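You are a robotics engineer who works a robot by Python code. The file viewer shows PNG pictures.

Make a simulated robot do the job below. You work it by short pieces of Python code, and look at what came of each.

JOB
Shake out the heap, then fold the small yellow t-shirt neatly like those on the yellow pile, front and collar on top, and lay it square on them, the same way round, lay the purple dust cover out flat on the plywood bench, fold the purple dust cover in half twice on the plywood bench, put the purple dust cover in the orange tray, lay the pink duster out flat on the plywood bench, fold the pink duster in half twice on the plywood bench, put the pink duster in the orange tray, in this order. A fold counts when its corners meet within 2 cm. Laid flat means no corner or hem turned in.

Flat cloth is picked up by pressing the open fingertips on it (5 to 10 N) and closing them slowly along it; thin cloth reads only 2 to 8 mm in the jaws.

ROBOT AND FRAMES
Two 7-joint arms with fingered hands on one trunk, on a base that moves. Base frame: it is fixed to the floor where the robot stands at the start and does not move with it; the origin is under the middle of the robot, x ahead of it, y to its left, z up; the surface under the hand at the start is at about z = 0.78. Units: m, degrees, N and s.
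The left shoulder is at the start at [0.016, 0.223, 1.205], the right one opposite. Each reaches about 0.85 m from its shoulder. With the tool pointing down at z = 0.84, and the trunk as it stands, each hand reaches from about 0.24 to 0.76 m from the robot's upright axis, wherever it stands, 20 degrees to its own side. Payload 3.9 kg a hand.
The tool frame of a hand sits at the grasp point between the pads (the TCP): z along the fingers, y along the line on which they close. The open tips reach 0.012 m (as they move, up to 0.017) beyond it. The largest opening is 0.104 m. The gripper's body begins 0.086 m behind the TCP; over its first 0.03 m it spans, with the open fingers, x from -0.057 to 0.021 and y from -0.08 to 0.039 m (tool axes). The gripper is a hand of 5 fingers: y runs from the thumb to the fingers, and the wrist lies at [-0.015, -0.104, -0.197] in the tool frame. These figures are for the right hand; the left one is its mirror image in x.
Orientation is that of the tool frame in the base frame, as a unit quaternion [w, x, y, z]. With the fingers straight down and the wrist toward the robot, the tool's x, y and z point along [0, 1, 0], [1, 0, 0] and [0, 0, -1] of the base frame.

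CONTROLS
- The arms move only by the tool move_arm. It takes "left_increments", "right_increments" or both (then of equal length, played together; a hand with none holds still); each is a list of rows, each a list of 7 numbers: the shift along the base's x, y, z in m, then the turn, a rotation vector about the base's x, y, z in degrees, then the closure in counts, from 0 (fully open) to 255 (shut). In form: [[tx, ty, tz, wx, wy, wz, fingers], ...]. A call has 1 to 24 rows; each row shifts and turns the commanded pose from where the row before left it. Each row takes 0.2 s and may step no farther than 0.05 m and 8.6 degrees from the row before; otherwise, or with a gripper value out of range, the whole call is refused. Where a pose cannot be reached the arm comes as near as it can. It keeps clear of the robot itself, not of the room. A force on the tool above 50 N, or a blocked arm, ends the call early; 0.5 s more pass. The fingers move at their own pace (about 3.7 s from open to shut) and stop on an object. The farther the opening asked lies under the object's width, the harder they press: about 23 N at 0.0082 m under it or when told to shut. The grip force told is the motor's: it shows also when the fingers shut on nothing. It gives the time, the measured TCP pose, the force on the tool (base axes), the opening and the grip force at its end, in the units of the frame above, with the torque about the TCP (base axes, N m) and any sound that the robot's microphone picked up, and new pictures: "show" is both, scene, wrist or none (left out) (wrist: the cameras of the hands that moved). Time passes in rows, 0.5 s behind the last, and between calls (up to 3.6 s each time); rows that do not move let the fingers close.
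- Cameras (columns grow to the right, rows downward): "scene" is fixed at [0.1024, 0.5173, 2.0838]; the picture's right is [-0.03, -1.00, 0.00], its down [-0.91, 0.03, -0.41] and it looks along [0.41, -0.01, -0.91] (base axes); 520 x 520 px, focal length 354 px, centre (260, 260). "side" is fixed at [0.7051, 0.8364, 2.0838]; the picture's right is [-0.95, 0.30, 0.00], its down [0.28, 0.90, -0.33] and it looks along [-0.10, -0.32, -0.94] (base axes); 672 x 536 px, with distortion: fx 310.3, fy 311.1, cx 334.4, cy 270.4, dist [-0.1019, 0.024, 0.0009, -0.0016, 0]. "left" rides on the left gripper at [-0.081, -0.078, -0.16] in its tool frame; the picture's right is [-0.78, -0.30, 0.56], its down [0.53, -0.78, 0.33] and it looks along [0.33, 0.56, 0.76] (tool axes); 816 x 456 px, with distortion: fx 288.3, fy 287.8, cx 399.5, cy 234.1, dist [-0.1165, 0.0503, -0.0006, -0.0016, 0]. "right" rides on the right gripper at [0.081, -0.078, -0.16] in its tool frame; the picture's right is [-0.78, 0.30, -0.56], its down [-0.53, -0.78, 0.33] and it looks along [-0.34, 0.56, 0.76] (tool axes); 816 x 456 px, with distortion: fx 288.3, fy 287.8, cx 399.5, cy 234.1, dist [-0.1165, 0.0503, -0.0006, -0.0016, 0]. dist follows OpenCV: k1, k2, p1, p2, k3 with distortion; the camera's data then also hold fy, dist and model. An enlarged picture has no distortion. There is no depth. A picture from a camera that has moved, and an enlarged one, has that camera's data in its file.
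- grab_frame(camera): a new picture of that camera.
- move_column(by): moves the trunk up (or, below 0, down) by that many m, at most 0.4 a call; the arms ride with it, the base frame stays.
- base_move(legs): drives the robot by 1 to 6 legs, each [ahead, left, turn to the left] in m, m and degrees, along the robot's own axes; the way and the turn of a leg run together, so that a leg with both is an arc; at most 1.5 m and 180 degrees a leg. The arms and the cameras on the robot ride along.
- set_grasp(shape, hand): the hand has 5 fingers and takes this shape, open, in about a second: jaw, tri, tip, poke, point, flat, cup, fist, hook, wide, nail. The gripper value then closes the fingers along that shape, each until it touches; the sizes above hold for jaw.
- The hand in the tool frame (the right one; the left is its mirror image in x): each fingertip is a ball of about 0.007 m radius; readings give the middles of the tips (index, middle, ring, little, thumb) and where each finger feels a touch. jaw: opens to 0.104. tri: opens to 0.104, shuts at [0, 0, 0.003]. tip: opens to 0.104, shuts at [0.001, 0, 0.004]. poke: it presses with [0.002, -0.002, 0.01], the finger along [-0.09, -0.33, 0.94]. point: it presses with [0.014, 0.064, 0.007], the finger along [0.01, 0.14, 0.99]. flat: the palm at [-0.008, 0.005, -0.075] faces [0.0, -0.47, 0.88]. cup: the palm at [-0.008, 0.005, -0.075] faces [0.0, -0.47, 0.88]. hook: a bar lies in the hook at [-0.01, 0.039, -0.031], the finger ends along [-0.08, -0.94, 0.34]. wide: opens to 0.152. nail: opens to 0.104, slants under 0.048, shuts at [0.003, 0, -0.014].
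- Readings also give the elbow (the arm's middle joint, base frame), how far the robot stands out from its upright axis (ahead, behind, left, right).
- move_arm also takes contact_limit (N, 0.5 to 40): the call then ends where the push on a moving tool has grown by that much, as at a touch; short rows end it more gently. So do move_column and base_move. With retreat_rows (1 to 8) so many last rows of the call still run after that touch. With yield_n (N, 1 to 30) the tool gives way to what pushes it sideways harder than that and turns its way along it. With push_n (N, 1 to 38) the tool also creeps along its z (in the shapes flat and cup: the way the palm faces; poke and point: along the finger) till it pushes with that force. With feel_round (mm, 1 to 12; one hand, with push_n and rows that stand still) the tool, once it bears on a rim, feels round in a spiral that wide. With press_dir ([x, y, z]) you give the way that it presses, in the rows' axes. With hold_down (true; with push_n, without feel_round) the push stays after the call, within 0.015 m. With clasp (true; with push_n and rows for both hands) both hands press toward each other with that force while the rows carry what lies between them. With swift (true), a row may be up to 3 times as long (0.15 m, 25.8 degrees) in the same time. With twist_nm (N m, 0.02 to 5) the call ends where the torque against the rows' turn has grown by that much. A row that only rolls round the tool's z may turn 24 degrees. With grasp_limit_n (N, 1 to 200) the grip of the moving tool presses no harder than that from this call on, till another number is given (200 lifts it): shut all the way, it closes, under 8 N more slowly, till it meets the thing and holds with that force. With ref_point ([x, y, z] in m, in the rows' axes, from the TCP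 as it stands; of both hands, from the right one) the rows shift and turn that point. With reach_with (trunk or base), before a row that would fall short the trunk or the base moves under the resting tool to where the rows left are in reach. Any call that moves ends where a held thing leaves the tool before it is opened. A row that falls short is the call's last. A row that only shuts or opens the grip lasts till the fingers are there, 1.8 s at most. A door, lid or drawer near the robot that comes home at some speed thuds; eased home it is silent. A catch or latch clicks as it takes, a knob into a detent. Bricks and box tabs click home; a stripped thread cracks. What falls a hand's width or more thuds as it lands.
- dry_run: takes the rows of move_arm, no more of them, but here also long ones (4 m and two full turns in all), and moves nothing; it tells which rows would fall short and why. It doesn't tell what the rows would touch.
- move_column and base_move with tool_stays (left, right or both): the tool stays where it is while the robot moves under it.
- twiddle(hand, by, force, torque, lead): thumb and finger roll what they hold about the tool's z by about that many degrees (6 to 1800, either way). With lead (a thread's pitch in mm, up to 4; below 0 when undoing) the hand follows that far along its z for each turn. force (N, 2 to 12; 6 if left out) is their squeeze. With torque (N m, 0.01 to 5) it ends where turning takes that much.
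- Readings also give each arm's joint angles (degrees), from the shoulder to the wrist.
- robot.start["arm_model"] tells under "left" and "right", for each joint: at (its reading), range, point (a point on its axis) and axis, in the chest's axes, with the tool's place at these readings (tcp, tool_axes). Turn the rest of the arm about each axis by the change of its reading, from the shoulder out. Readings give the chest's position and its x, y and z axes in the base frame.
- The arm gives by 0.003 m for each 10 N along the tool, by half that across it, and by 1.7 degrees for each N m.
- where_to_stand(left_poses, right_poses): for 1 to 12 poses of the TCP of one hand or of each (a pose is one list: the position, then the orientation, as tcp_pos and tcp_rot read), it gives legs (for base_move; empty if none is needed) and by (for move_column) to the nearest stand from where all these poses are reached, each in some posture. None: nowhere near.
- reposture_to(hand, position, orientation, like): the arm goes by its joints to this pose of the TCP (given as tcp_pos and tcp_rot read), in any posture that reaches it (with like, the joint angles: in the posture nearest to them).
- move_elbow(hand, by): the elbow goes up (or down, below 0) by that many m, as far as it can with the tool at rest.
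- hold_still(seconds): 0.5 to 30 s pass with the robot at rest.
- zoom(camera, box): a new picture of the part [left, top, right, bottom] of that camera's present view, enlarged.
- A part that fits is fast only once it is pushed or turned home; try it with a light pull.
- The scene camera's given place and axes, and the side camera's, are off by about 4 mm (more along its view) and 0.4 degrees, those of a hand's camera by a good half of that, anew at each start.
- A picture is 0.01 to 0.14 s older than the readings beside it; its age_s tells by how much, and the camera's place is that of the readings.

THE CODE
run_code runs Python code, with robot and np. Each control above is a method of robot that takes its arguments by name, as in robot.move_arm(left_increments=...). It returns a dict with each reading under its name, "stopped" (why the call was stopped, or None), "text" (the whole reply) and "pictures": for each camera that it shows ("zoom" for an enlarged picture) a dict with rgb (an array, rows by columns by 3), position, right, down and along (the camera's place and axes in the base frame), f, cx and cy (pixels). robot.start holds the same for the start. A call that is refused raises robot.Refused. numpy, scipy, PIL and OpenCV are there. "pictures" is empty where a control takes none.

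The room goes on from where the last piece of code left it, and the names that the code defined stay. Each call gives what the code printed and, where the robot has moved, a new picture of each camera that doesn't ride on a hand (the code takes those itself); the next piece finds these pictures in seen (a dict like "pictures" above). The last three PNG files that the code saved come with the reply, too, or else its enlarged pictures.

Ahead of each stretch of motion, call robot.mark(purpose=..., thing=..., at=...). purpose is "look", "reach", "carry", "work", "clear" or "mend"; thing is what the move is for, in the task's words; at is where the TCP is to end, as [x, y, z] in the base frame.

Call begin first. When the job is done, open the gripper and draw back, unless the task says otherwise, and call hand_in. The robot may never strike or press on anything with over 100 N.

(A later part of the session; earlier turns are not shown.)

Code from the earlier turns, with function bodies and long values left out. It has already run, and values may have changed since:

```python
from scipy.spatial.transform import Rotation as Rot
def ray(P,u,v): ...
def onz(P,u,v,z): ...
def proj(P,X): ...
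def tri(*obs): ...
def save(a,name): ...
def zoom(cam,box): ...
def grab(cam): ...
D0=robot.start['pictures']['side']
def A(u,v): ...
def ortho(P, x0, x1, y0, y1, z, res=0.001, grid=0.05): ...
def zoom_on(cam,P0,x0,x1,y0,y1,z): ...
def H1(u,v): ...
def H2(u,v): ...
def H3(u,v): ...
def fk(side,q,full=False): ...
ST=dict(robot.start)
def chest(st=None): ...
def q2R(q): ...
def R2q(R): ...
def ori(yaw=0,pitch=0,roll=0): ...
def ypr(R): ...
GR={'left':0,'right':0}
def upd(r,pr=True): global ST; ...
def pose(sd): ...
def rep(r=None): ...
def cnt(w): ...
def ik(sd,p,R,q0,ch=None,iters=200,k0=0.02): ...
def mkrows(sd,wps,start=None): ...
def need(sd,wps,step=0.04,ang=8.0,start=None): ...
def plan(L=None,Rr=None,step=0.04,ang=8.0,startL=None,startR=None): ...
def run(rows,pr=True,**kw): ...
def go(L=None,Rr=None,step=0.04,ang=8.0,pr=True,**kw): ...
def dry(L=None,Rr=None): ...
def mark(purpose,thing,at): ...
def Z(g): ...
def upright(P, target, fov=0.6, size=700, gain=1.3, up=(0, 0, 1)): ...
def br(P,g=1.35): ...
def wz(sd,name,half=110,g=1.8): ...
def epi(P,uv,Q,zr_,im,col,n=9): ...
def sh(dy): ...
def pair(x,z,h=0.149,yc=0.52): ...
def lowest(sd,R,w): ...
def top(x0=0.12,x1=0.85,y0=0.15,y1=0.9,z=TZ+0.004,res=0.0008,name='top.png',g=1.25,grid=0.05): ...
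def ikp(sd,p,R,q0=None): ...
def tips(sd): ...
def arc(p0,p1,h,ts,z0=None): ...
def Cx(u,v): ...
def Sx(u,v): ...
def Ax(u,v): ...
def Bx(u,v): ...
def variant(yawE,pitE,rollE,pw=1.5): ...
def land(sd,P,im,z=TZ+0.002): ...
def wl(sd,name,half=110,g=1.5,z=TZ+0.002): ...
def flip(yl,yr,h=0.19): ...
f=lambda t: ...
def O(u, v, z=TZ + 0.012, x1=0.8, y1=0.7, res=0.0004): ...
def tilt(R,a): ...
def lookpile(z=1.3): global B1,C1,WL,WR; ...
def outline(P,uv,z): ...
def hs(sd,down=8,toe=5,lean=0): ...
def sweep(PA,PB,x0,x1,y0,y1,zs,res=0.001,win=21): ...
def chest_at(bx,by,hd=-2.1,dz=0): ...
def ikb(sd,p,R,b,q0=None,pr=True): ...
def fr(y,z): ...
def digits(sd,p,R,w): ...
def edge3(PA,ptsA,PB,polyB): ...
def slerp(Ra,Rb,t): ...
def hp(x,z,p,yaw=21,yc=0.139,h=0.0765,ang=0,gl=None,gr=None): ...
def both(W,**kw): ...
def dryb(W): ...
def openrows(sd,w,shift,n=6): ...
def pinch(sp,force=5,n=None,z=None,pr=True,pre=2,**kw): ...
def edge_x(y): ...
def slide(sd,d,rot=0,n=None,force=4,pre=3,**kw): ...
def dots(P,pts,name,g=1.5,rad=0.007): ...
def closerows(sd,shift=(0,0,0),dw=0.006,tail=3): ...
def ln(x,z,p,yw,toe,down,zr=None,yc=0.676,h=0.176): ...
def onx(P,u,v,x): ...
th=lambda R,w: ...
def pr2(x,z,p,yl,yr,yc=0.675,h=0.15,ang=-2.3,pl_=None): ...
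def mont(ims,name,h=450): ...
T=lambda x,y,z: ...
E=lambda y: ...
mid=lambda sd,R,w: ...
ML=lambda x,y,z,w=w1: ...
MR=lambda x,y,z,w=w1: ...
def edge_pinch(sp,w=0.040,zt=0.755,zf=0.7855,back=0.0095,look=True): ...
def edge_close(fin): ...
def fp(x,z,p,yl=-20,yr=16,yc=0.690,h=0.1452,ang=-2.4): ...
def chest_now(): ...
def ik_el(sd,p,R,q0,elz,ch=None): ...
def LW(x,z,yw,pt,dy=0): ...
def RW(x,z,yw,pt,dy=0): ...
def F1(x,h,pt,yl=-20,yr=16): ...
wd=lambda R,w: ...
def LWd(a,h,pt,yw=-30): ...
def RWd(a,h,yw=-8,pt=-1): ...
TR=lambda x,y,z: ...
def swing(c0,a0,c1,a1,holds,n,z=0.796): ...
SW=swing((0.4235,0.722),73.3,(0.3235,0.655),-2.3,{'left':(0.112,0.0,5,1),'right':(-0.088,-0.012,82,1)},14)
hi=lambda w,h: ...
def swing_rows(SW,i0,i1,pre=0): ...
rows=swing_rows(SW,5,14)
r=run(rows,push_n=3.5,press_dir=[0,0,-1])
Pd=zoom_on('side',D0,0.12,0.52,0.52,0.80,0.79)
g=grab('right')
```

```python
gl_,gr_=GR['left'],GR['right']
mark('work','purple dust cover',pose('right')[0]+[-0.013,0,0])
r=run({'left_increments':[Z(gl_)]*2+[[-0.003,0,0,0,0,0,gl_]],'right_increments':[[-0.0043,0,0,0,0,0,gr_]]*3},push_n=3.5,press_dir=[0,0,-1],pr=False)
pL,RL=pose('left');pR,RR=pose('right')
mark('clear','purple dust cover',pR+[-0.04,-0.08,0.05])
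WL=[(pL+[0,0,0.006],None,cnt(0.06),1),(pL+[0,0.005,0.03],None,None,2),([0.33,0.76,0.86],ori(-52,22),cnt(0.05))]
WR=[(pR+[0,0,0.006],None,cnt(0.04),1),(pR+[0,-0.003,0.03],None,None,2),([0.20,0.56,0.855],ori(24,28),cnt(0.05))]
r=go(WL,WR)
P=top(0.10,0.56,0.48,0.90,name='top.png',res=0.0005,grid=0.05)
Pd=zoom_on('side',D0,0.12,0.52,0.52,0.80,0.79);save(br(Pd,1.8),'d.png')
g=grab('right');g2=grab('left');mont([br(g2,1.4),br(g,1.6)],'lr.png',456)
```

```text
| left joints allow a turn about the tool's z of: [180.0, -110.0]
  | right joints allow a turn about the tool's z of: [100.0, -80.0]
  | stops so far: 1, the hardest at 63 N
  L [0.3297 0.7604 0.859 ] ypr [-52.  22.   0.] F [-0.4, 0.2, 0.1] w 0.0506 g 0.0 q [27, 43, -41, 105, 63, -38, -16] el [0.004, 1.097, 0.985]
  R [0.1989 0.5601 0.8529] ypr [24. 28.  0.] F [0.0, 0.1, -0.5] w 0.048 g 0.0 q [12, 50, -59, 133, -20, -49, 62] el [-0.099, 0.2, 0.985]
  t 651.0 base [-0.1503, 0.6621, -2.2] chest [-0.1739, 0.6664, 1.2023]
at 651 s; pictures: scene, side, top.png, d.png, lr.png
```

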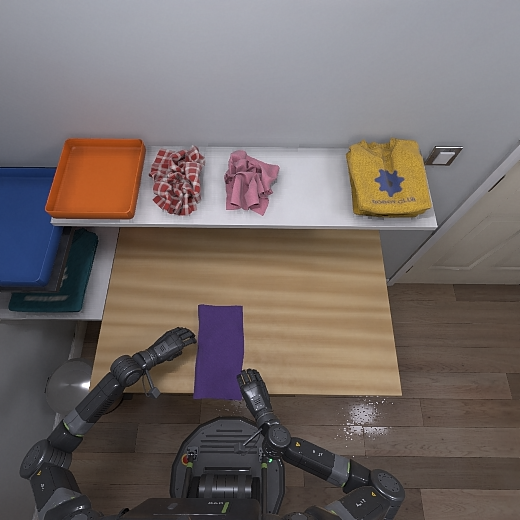

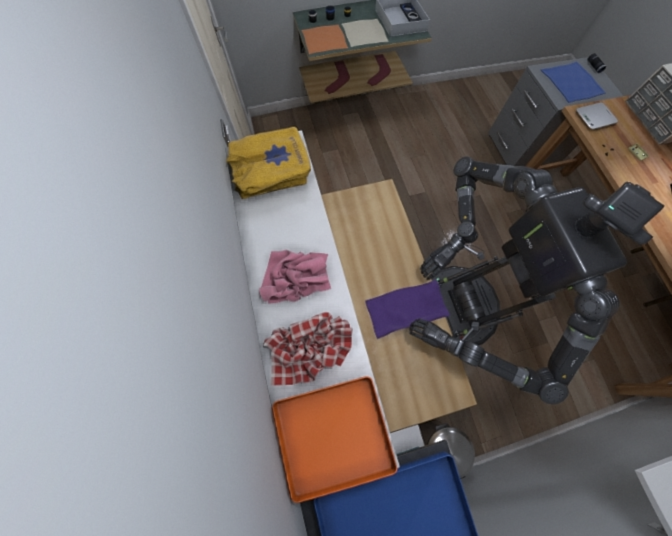

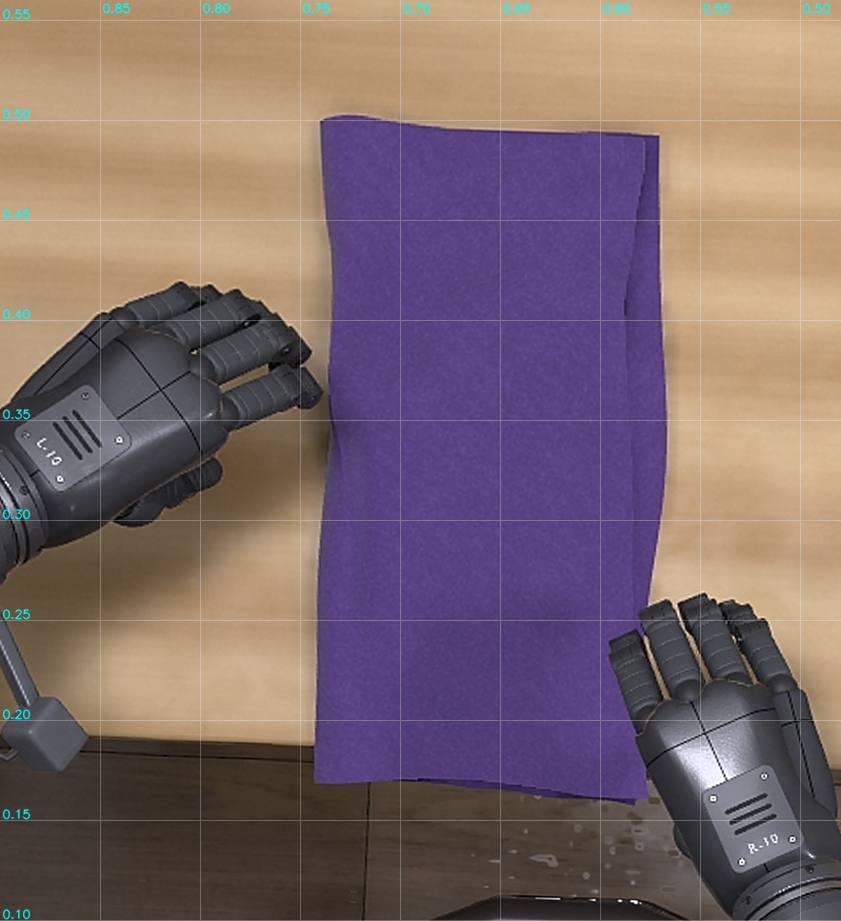

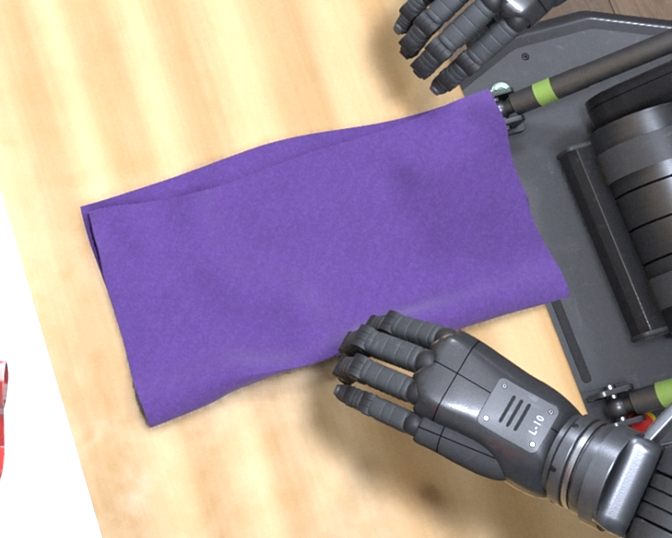

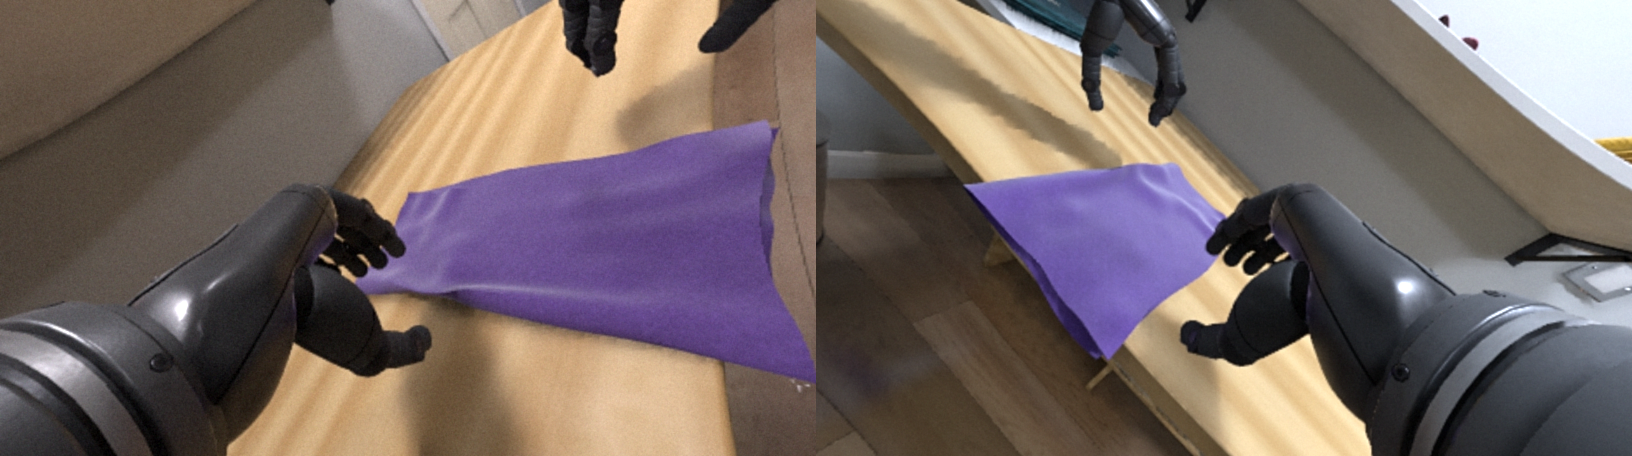

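```python
RLp=ori(-26,58);RRp=ori(24,58)
Ry=lambda a: Rot.from_euler('y',a,degrees=True).as_matrix()
yL,yR=0.718,0.598;w=0.042
preL=np.array([E(yL)-0.0095,yL,0.753])-th(RLp,w);preR=np.array([E(yR)-0.0095,yR,0.753])-th(RRp,w)
WL=[([0.24,0.77,0.87],ori(-26,28),None),([0.165,0.75,0.83],ori(-24,48),None),(preL+[-0.035,0.018,0.003],RLp,None),(preL,None,None)]
WR=[([0.18,0.565,0.85],ori(24,36),None),([0.145,0.572,0.82],ori(24,50),None),(preR+[-0.035,-0.014,0.003],RRp,None),(preR,None,None)]
def F2(x,h,phi,dl=0.0035):
    return (np.array([x+dl,yL,0.786+h]),Ry(phi)@RLp,None),(np.array([x-dl,yR,0.786+h]),Ry(phi)@RRp,None)
FW=[F2(0.174,0.025,2),F2(0.215,0.07,20),F2(0.28,0.125,42),F2(0.325,0.152,55),F2(0.40,0.087,74),F2(0.455,0.034,86)]
bs=(-0.1503,0.662,-2.2,0)
for sd,W in (('left',WL+[f[0] for f in FW]),('right',WR+[f[1] for f in FW])):
    q=ST[sd+'_joint angles'];Rk=None
    for p,R,_ in W:
        Rk=R if R is not None else Rk
        q=ikb(sd,np.array(p),Rk,bs,q)
dry(WL+[f[0] for f in FW],WR+[f[1] for f in FW])
```

```text
l [0.24 0.77 0.87] [-7, 33, -25, 132, 5, -45, 23] err 0.0 0.0 el [-0.14  1.06  0.92] wr [0.08 0.86 1.  ]
l [0.165 0.75  0.83 ] [-36, 15, -16, 123, -21, 1, 23] err 0.0 0.0 el [-0.3   0.97  0.94] wr [-0.03  0.85  0.88]
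l [0.147 0.731 0.781] [-35, 9, -15, 105, -15, 28, 12] err 0.0 0.0 el [-0.3   0.94  0.93] wr [-0.05  0.84  0.8 ]
l [0.182 0.713 0.778] [-28, 9, -19, 102, -9, 24, 7] err 0.0 0.0 el [-0.27  0.93  0.91] wr [-0.01  0.82  0.79]
l [0.178 0.718 0.811] [-31, 12, -19, 111, -5, 16, 5] err 0.0 0.0 el [-0.28  0.95  0.92] wr [-0.02  0.83  0.83]
l [0.218 0.718 0.856] [-20, 17, -22, 127, -1, -24, 17] err 0.0 0.0 el [-0.22  0.98  0.9 ] wr [0.04 0.83 0.94]
l [0.284 0.718 0.911] [12, 23, -26, 127, 19, -65, 32] err 0.0 0.0 el [-0.05  1.    0.91] wr [0.15 0.83 1.05]
l [0.328 0.718 0.938] [32, 27, -32, 115, 36, -76, 40] err 0.0 0.0 el [0.05 1.02 0.96] wr [0.23 0.83 1.11]
l [0.404 0.718 0.873] [48, 22, -42, 78, 55, -72, 32] err 0.0 0.0 el [0.11 0.99 1.  ] wr [0.37 0.83 1.06]
l [0.458 0.718 0.82 ] [63, 6, -43, 30, 64, -69, 10] err 0.0 0.0 el [0.17 0.9  1.06] wr [0.46 0.83 1.01]
r [0.18  0.565 0.85 ] [-1, 48, -53, 132, -40, -40, 70] err 0.0 0.0 el [-0.15  0.21  0.97] wr [0.   0.47 0.95]
r [0.145 0.572 0.82 ] [-13, 44, -53, 120, -93, -36, 110] err 0.0 0.0 el [-0.2   0.22  0.96] wr [-0.05  0.47  0.87]
r [0.143 0.589 0.781] [-1, 41, -71, 105, -107, -53, 127] err 0.0 0.0 el [-0.15  0.24  0.94] wr [-0.05  0.48  0.8 ]
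r [0.178 0.603 0.778] [6, 39, -74, 102, -102, -52, 126] err 0.0 0.0 el [-0.12  0.25  0.93] wr [-0.02  0.5   0.79]
r [0.17  0.598 0.811] [4, 42, -72, 111, -95, -49, 118] err 0.0 0.0 el [-0.13  0.23  0.95] wr [-0.03  0.49  0.83]
r [0.212 0.598 0.856] [9, 44, -60, 126, -43, -41, 82] err 0.0 0.0 el [-0.11  0.23  0.95] wr [0.03 0.49 0.94]
r [0.276 0.598 0.911] [37, 42, -59, 126, 16, -58, 63] err 0.0 0.0 el [0.01 0.23 1.  ] wr [0.14 0.49 1.05]
r [0.322 0.598 0.938] [52, 38, -58, 113, 42, -64, 57] err 0.0 0.0 el [0.06 0.24 1.04] wr [0.22 0.49 1.11]
r [0.396 0.598 0.873] [59, 25, -61, 76, 64, -64, 37] err 0.0 0.0 el [0.12 0.31 1.05] wr [0.36 0.49 1.07]
r [0.452 0.598 0.82 ] [68, 2, -55, 22, 73, -67, 8] err 0.0 0.0 el [0.16 0.44 1.08] wr [0.45 0.49 1.02]
every row is in reach
at 651 s; pictures: scene, side
```

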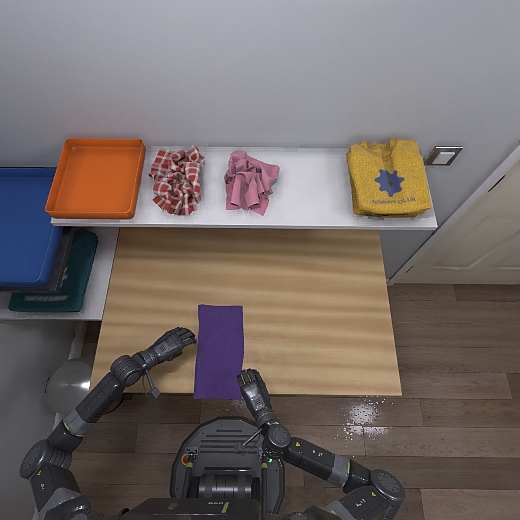

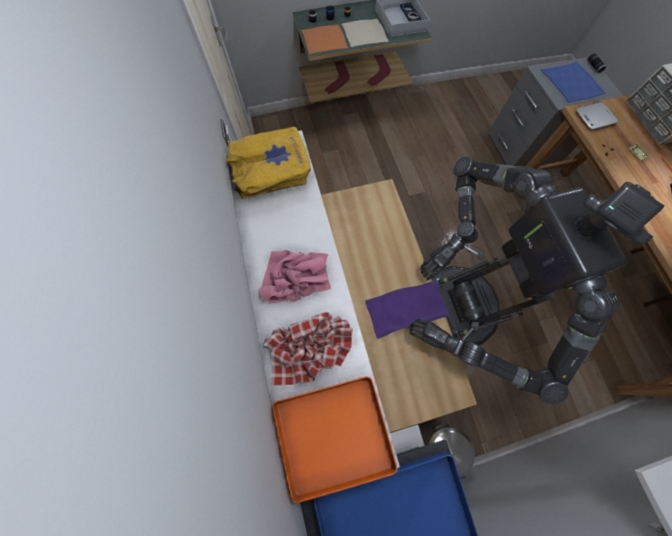

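```python
WL[0]=(WL[0][0],WL[0][1],cnt(w));WR[0]=(WR[0][0],WR[0][1],cnt(w))
mark('reach','purple dust cover',preL)
r=go(WL,WR,step=0.03,ang=5);print(r['stopped'])
ZL=wz('left','l.png',half=80,g=1.4);ZR=wz('right','r.png',half=80,g=1.6)
P=top(0.10,0.26,0.52,0.80,name='top.png',res=0.0004,grid=0.02)
print(tips('left'),tips('right'))
```

```text
| left joints allow a turn about the tool's z of: [260.0, -20.0]
  | right joints allow a turn about the tool's z of: [60.0, -260.0]
  | stops so far: 1, the hardest at 63 N
  L [0.1837 0.7128 0.7778] ypr [-26.  58.   0.] F [-0.8, 0.2, 0.3] w 0.0418 g 0.1 q [-29, 6, -17, 102, -16, 24, 12] el [-0.27, 0.924, 0.91]
  R [0.1785 0.6026 0.7781] ypr [24. 58.  0.] F [0.3, 0.5, -0.6] w 0.0418 g 0.1 q [-6, 34, -57, 101, -114, -41, 131] el [-0.173, 0.272, 0.923]
  t 655.5 base [-0.1503, 0.6621, -2.2] chest [-0.1763, 0.6659, 1.2023]
None
[[0.1979 0.6999 0.7997]
 [0.2044 0.7143 0.8002]
 [0.2094 0.7309 0.8022]
 [0.2067 0.748  0.8111]
 [0.1724 0.7182 0.7515]] [[0.1915 0.6162 0.7999]
 [0.1991 0.6005 0.7996]
 [0.2034 0.5829 0.8022]
 [0.2007 0.5657 0.8105]
 [0.167  0.5972 0.7521]]
at 656 s; pictures: scene, side, l.png, r.png, top.png
```

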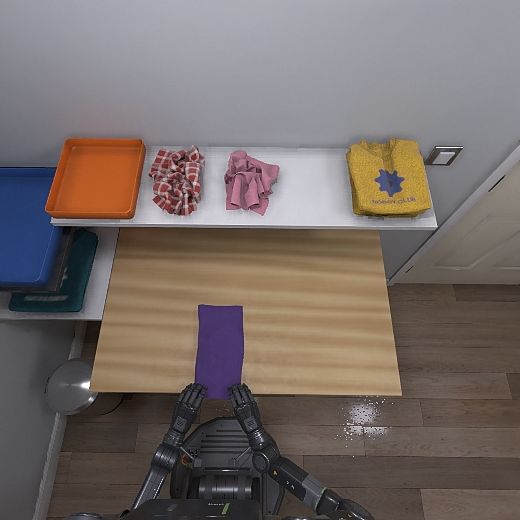

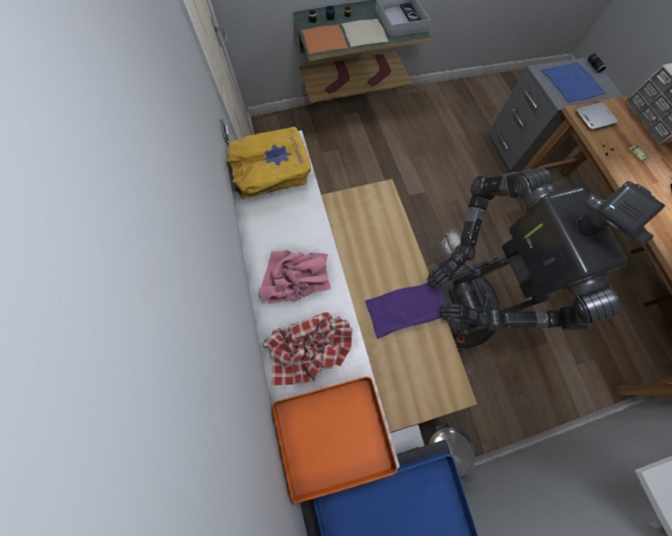

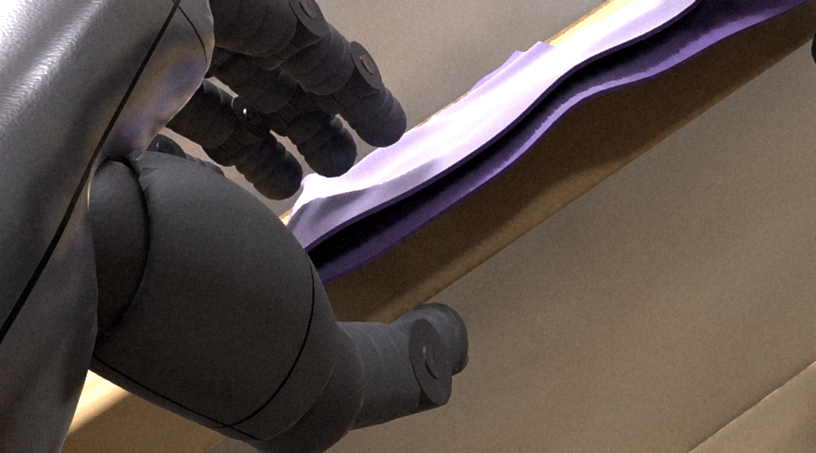

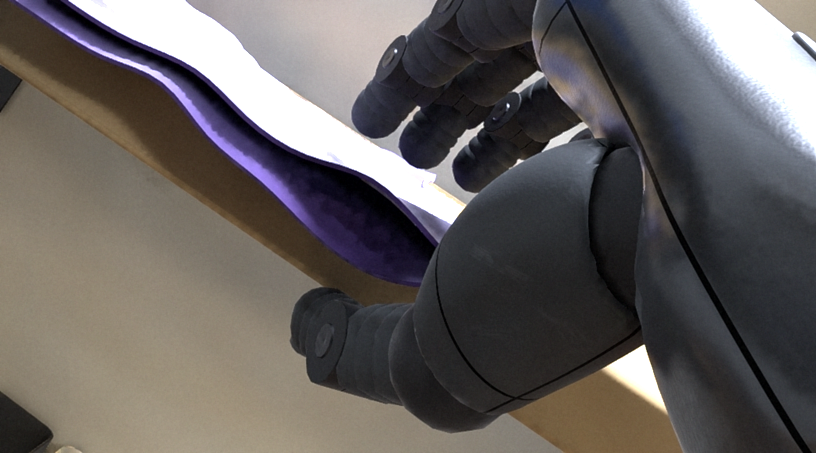

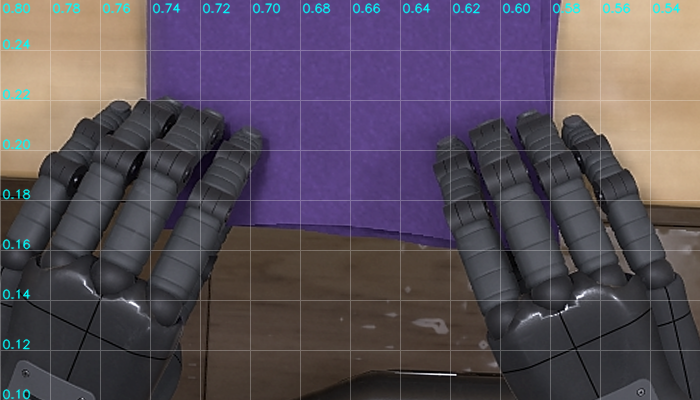

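```python
fin={sd:np.array([E(y)-0.0083,y,0.786])-th(R,0.002) for sd,y,R in (('left',yL,RLp),('right',yR,RRp))}
rows={}
for sd in fin:
    n=8;s=(fin[sd]-pose(sd)[0])/n
    rows[sd+'_increments']=[[*map(float,s),0,0,0,int(g)] for g in np.linspace(GR[sd],252,n+1)[1:]]+[Z(252)]*3
r=run(rows);print(r['stopped'],tips('left'),tips('right'),r.get('left_touch'),r.get('right_touch'))
ZL=wz('left','l.png',half=70,g=1.4);ZR=wz('right','r.png',half=70,g=1.6)
```

```text
| left joints allow a turn about the tool's z of: [260.0, -20.0]
  | right joints allow a turn about the tool's z of: [60.0, -260.0]
  | stops so far: 1, the hardest at 63 N
  L [0.1738 0.7175 0.7947] ypr [-26.  58.   0.] F [-0.6, 0.3, 0.1] w 0.0 g 22.5 q [-31, 8, -17, 106, -15, 22, 12] el [-0.283, 0.931, 0.917]
  R [0.1692 0.5988 0.7942] ypr [24. 58.  0.] F [0.8, -0.2, 0.2] w 0.0 g 22.5 q [-8, 36, -56, 106, -112, -40, 128] el [-0.182, 0.264, 0.929]
  t 658.3 base [-0.1503, 0.6621, -2.2] chest [-0.1764, 0.6659, 1.2023]
None [[0.1758 0.7095 0.794 ]
 [0.1853 0.7273 0.7948]
 [0.1863 0.742  0.793 ]
 [0.1841 0.7602 0.8026]
 [0.1718 0.7202 0.7828]] [[0.1714 0.6059 0.7954]
 [0.179  0.5888 0.7952]
 [0.1811 0.5729 0.7934]
 [0.1775 0.5556 0.8014]
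 [0.1685 0.5982 0.7848]] None None
at 658 s; pictures: scene, side, l.png, r.png
```

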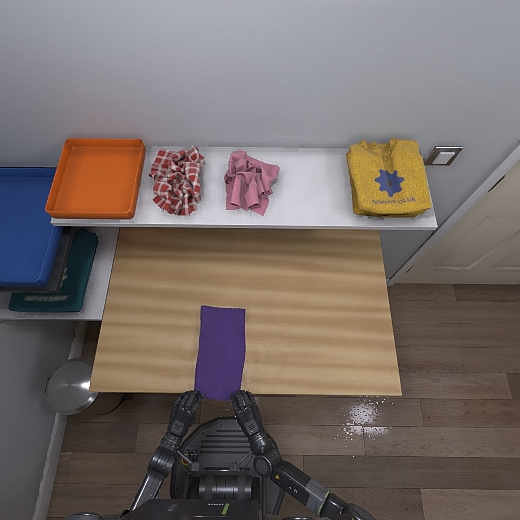

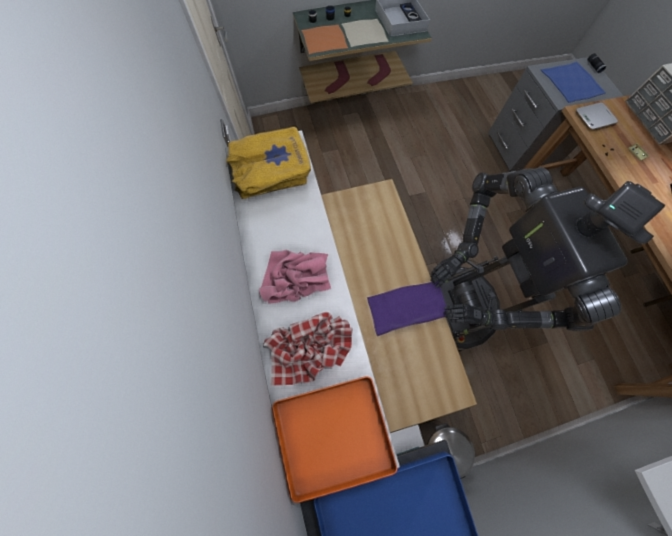

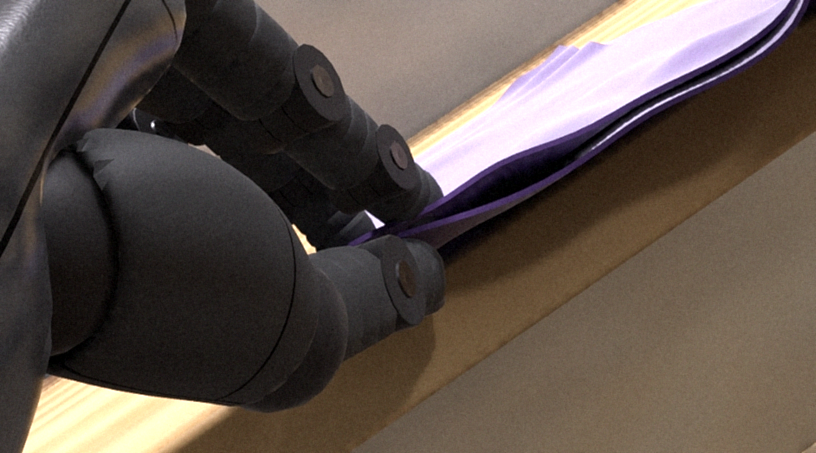

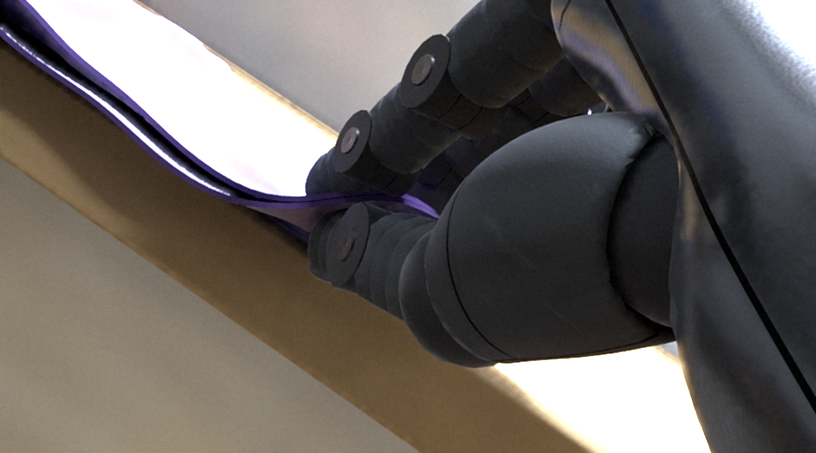

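```python
P=top(0.10,0.54,0.52,0.80,name='top.png',res=0.0005,grid=0.02)
gl=zoom('left',[420,130,640,260]);save(br(gl,1.2),'l.png')
```

```text
at 659 s; pictures: top.png, l.png
```

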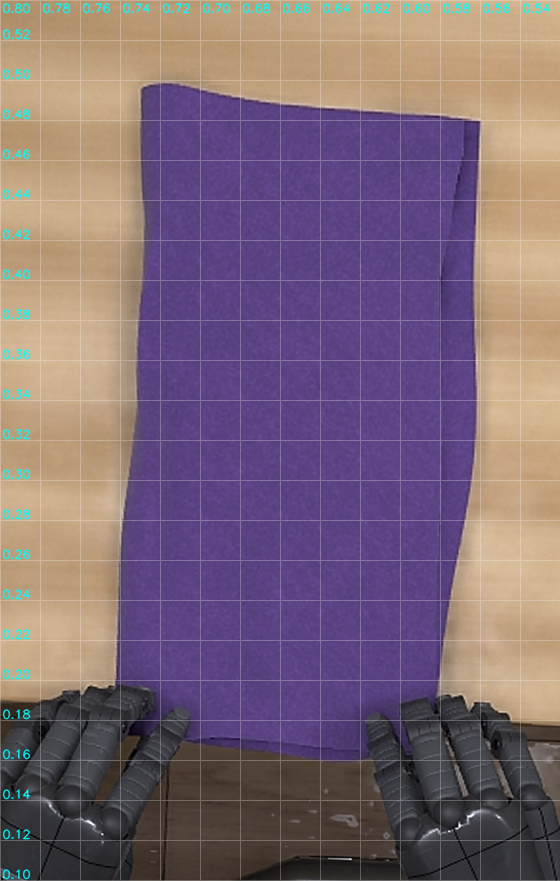

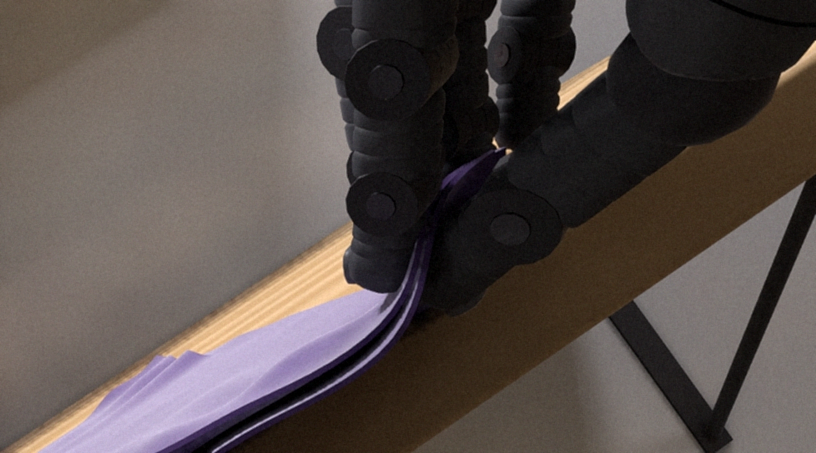

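```python
def F2(x,h,phi):
    t=np.clip((x-0.172)/0.26,0,1);dl=0.0025+0.0095*t;dy=-0.0138*t
    return (np.array([x+dl,0.7175+dy,0.786+h]),Ry(phi)@RLp,None),(np.array([x-dl,0.5988+dy,0.786+h]),Ry(phi)@RRp,None)
FW=[F2(0.178,0.03,4),F2(0.218,0.072,20),F2(0.278,0.122,40),F2(0.322,0.146,52),F2(0.352,0.132,60),F2(0.41,0.074,74),F2(0.442,0.042,80)]
FE=[F2(0.462,0.026,82),F2(0.482,0.036,78)]
dryb(FW+FE)
digits('left',FE[0][0][0],FE[0][0][1],0.004);digits('right',FE[0][1][0],FE[0][1][1],0.004)
```

```text
every row is in reach
   idx [0.48  0.695 0.808]   mid [0.481 0.71  0.801]   ring [0.484 0.727 0.797]   lit [0.491 0.745 0.802]   th [0.465 0.705 0.813]   ringPIP [0.523 0.739 0.82 ]   litPIP [0.525 0.757 0.823]   thIP [0.451 0.72  0.843]   thB [0.44  0.736 0.875]   wrist [0.463 0.815 1.005]   cam [0.465 0.708 1.007]
   idx [0.456 0.594 0.808]   mid [0.457 0.578 0.801]   ring [0.46  0.561 0.797]   lit [0.466 0.543 0.803]   th [0.441 0.584 0.813]   ringPIP [0.499 0.55  0.821]   litPIP [0.501 0.532 0.825]   thIP [0.427 0.57  0.843]   thB [0.416 0.555 0.876]   wrist [0.439 0.481 1.009]   cam [0.441 0.587 1.007]
at 659 s; pictures: scene, side
```

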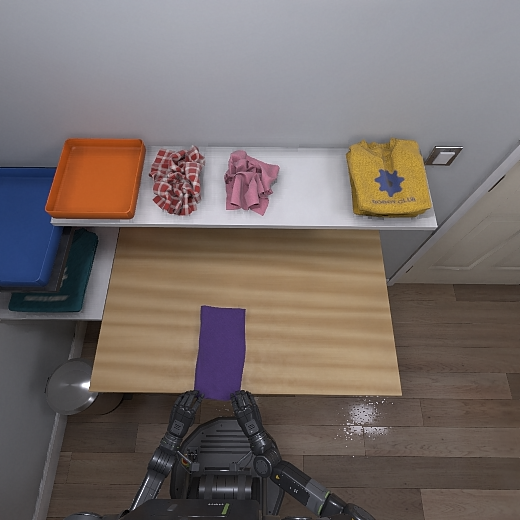

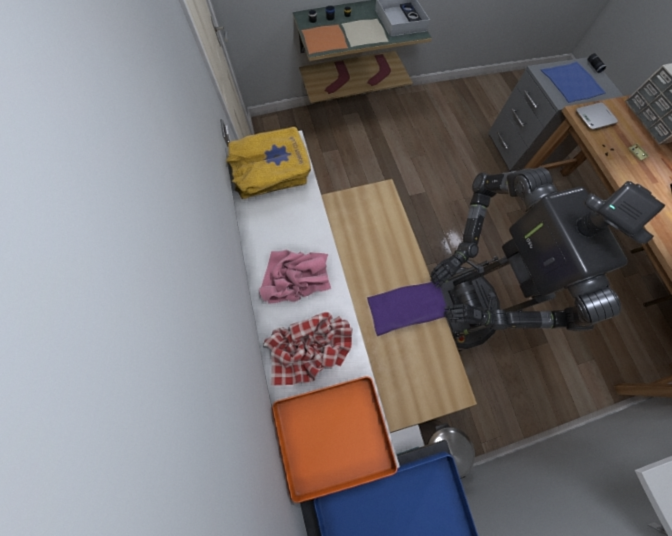

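```python
mark('work','purple dust cover',FW[-1][0][0])
r=both(FW[:6],step=0.025,ang=4.5);print(r['stopped'])
P=top(0.26,0.54,0.50,0.80,name='top.png',res=0.0005,grid=0.02)
Pd=zoom_on('side',D0,0.28,0.52,0.52,0.78,0.79);save(br(Pd,1.8),'d.png')
g=grab('right');g2=grab('left');mont([br(g2,1.4),br(g,1.6)],'lr.png',456)
```

```text
| left joints allow a turn about the tool's z of: [60.0, -90.0]
  | right joints allow a turn about the tool's z of: [100.0, -70.0]
  | stops so far: 1, the hardest at 63 N
  L [0.4229 0.7047 0.8593] ypr [-14. -13. -26.] F [-0.4, -1.6, -0.8] w 0.0 g 22.9 q [46, 12, -30, 71, 45, -76, 24] el [0.114, 0.939, 0.984]
  R [0.4003 0.5873 0.8596] ypr [ 13. -14.  24.] F [0.3, 2.0, 0.1] w 0.0 g 23.0 q [56, 24, -56, 75, 62, -66, 33] el [0.109, 0.315, 1.033]
  t 663.2 base [-0.1503, 0.6621, -2.2] chest [-0.1711, 0.6662, 1.2026]
None
at 664 s; pictures: scene, side, top.png, d.png, lr.png
```

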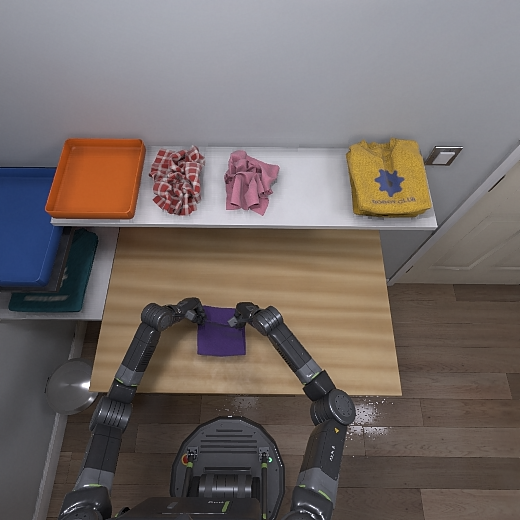

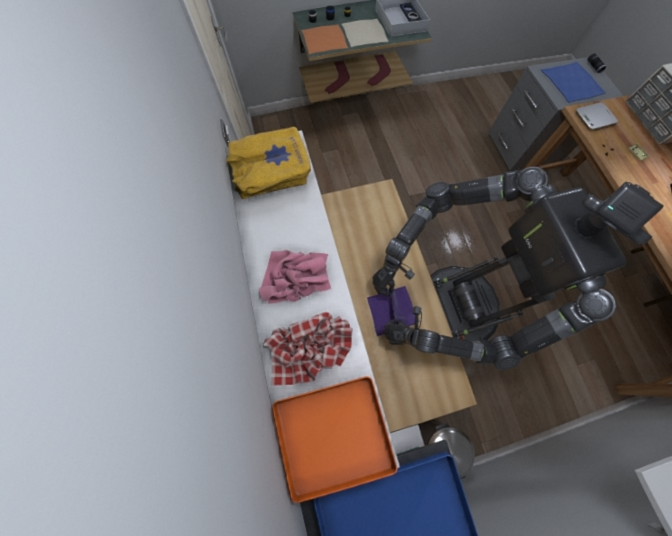

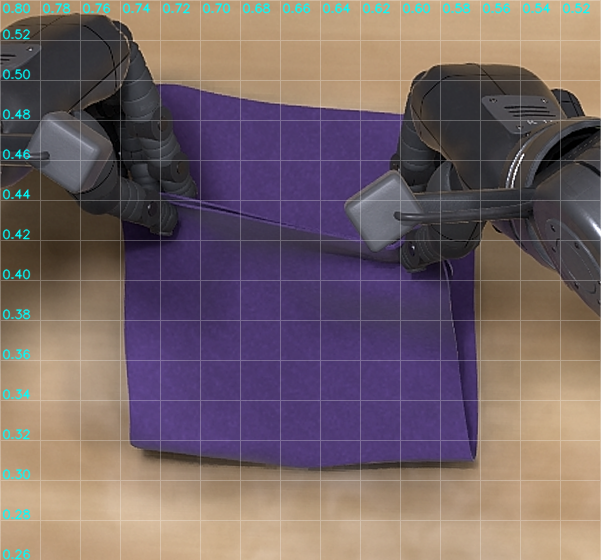

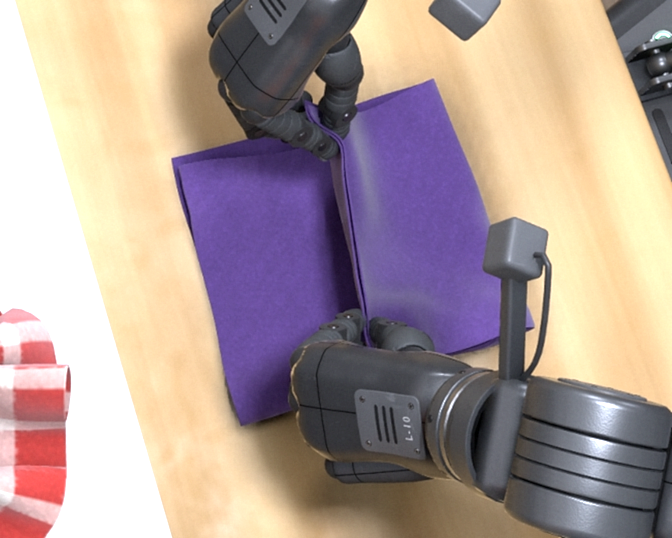

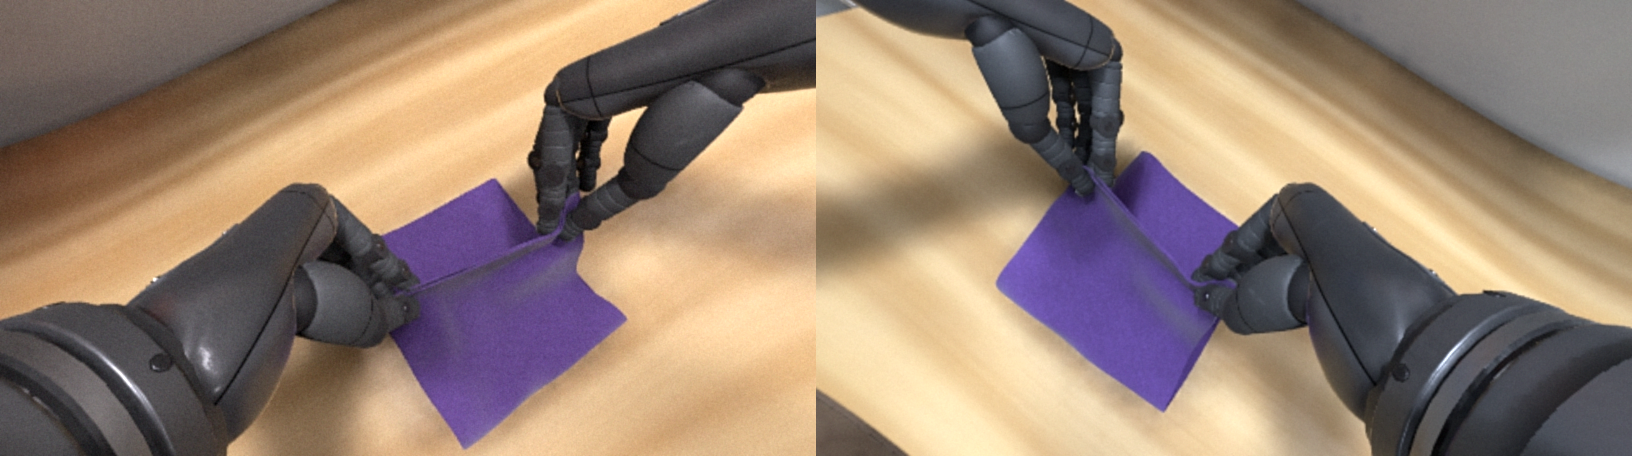

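```python
def F3(xl,xr,h,phi,yl=0.7025,yr=0.5865):
    return (np.array([xl,yl,0.786+h]),Ry(phi)@RLp,None),(np.array([xr,yr,0.786+h]),Ry(phi)@RRp,None)
W=[F3(0.463,0.434,0.05,80)]
mark('work','purple dust cover',W[-1][0][0])
r=both(W,step=0.012,ang=4.5);print(r['stopped'])
P=top(0.26,0.54,0.50,0.80,name='top.png',res=0.0005,grid=0.02)
Pd=zoom_on('side',D0,0.28,0.52,0.52,0.78,0.79);save(br(Pd,1.8),'d.png')
g=zoom('right',[150,100,500,440]);g2=zoom('left',[316,100,666,440]);mont([br(g2,1.4),br(g,1.6)],'lr.png',456)
```

```text
| left joints allow a turn about the tool's z of: [30.0, -50.0]
  | right joints allow a turn about the tool's z of: [60.0, -40.0]
  | stops so far: 1, the hardest at 63 N
  L [0.4623 0.7028 0.8358] ypr [-14. -19. -27.] F [-1.0, -2.4, -0.4] w 0.0 g 23.2 q [56, 6, -30, 45, 48, -72, 14] el [0.151, 0.9, 1.027]
  R [0.434  0.5869 0.8356] ypr [ 13. -19.  25.] F [0.2, 2.6, 0.2] w 0.0 g 22.9 q [60, 15, -55, 54, 67, -66, 23] el [0.134, 0.361, 1.045]
  t 664.9 base [-0.1503, 0.6621, -2.2] chest [-0.1711, 0.6661, 1.2025]
None
at 665 s; pictures: scene, side, top.png, d.png, lr.png
```

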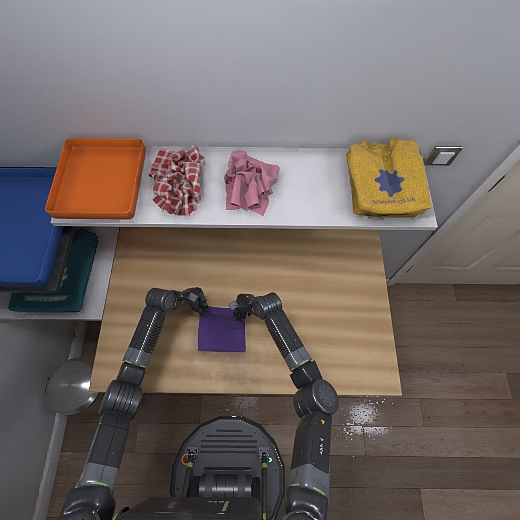

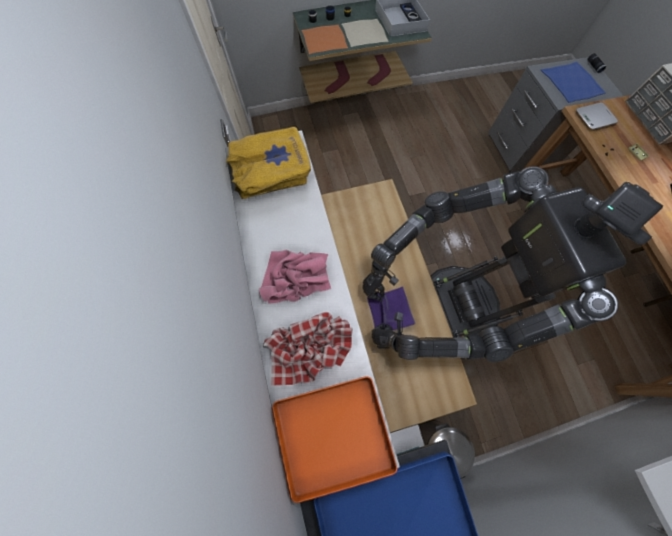

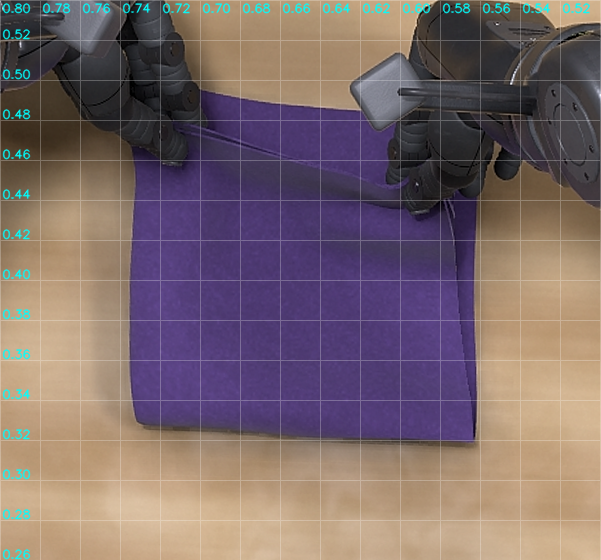

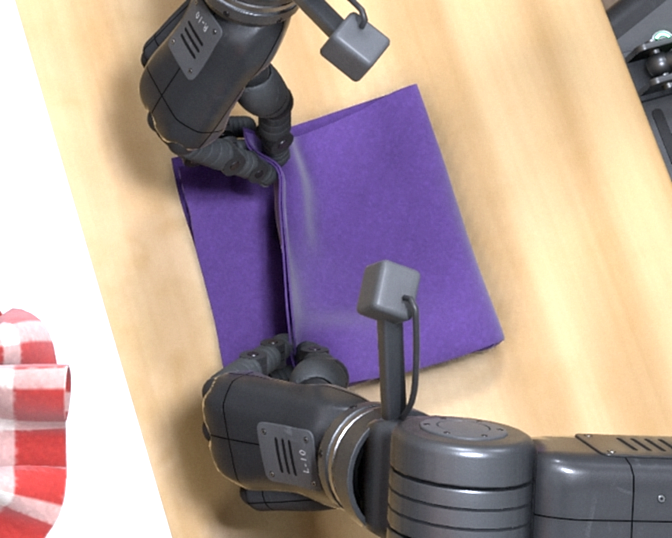

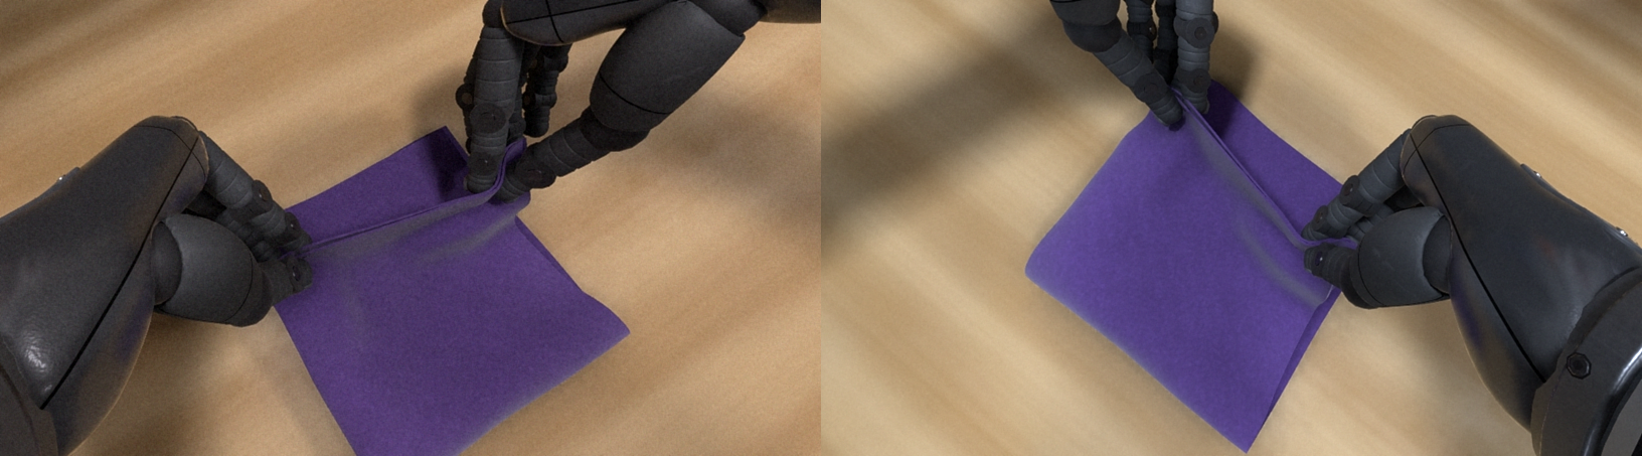

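```python
W=[F3(0.478,0.441,0.036,81,0.698,0.5865),F3(0.484,0.447,0.026,82,0.697,0.586)]
dryb(W+[F3(0.505,0.468,0.036,76,0.70,0.583)])
mark('work','purple dust cover',W[-1][0][0])
r=both(W,step=0.008,ang=4.5);print(r['stopped'])
P=top(0.26,0.54,0.50,0.80,name='top.png',res=0.0005,grid=0.02)
Pd=zoom_on('side',D0,0.28,0.52,0.52,0.78,0.79);save(br(Pd,1.8),'d.png')
g=zoom('right',[150,100,500,440]);g2=zoom('left',[316,100,666,440]);mont([br(g2,1.4),br(g,1.6)],'lr.png',456)
```

```text
every row is in reach
  | left joints allow a turn about the tool's z of: [0.0, -10.0]
  | right joints allow a turn about the tool's z of: [50.0, -20.0]
  | stops so far: 1, the hardest at 63 N
  L [0.4844 0.6968 0.812 ] ypr [-15. -20. -28.] F [-0.9, -1.7, -0.4] w 0.0 g 23.0 q [67, -2, -28, 14, 51, -62, 1] el [0.179, 0.855, 1.086]
  R [0.4473 0.5852 0.8118] ypr [ 14. -21.  26.] F [0.7, 1.4, 0.3] w 0.0 g 23.2 q [62, 10, -54, 39, 69, -65, 14] el [0.146, 0.393, 1.053]
  t 666.5 base [-0.1503, 0.6621, -2.2] chest [-0.1704, 0.6659, 1.2025]
None
at 667 s; pictures: scene, side, top.png, d.png, lr.png
```

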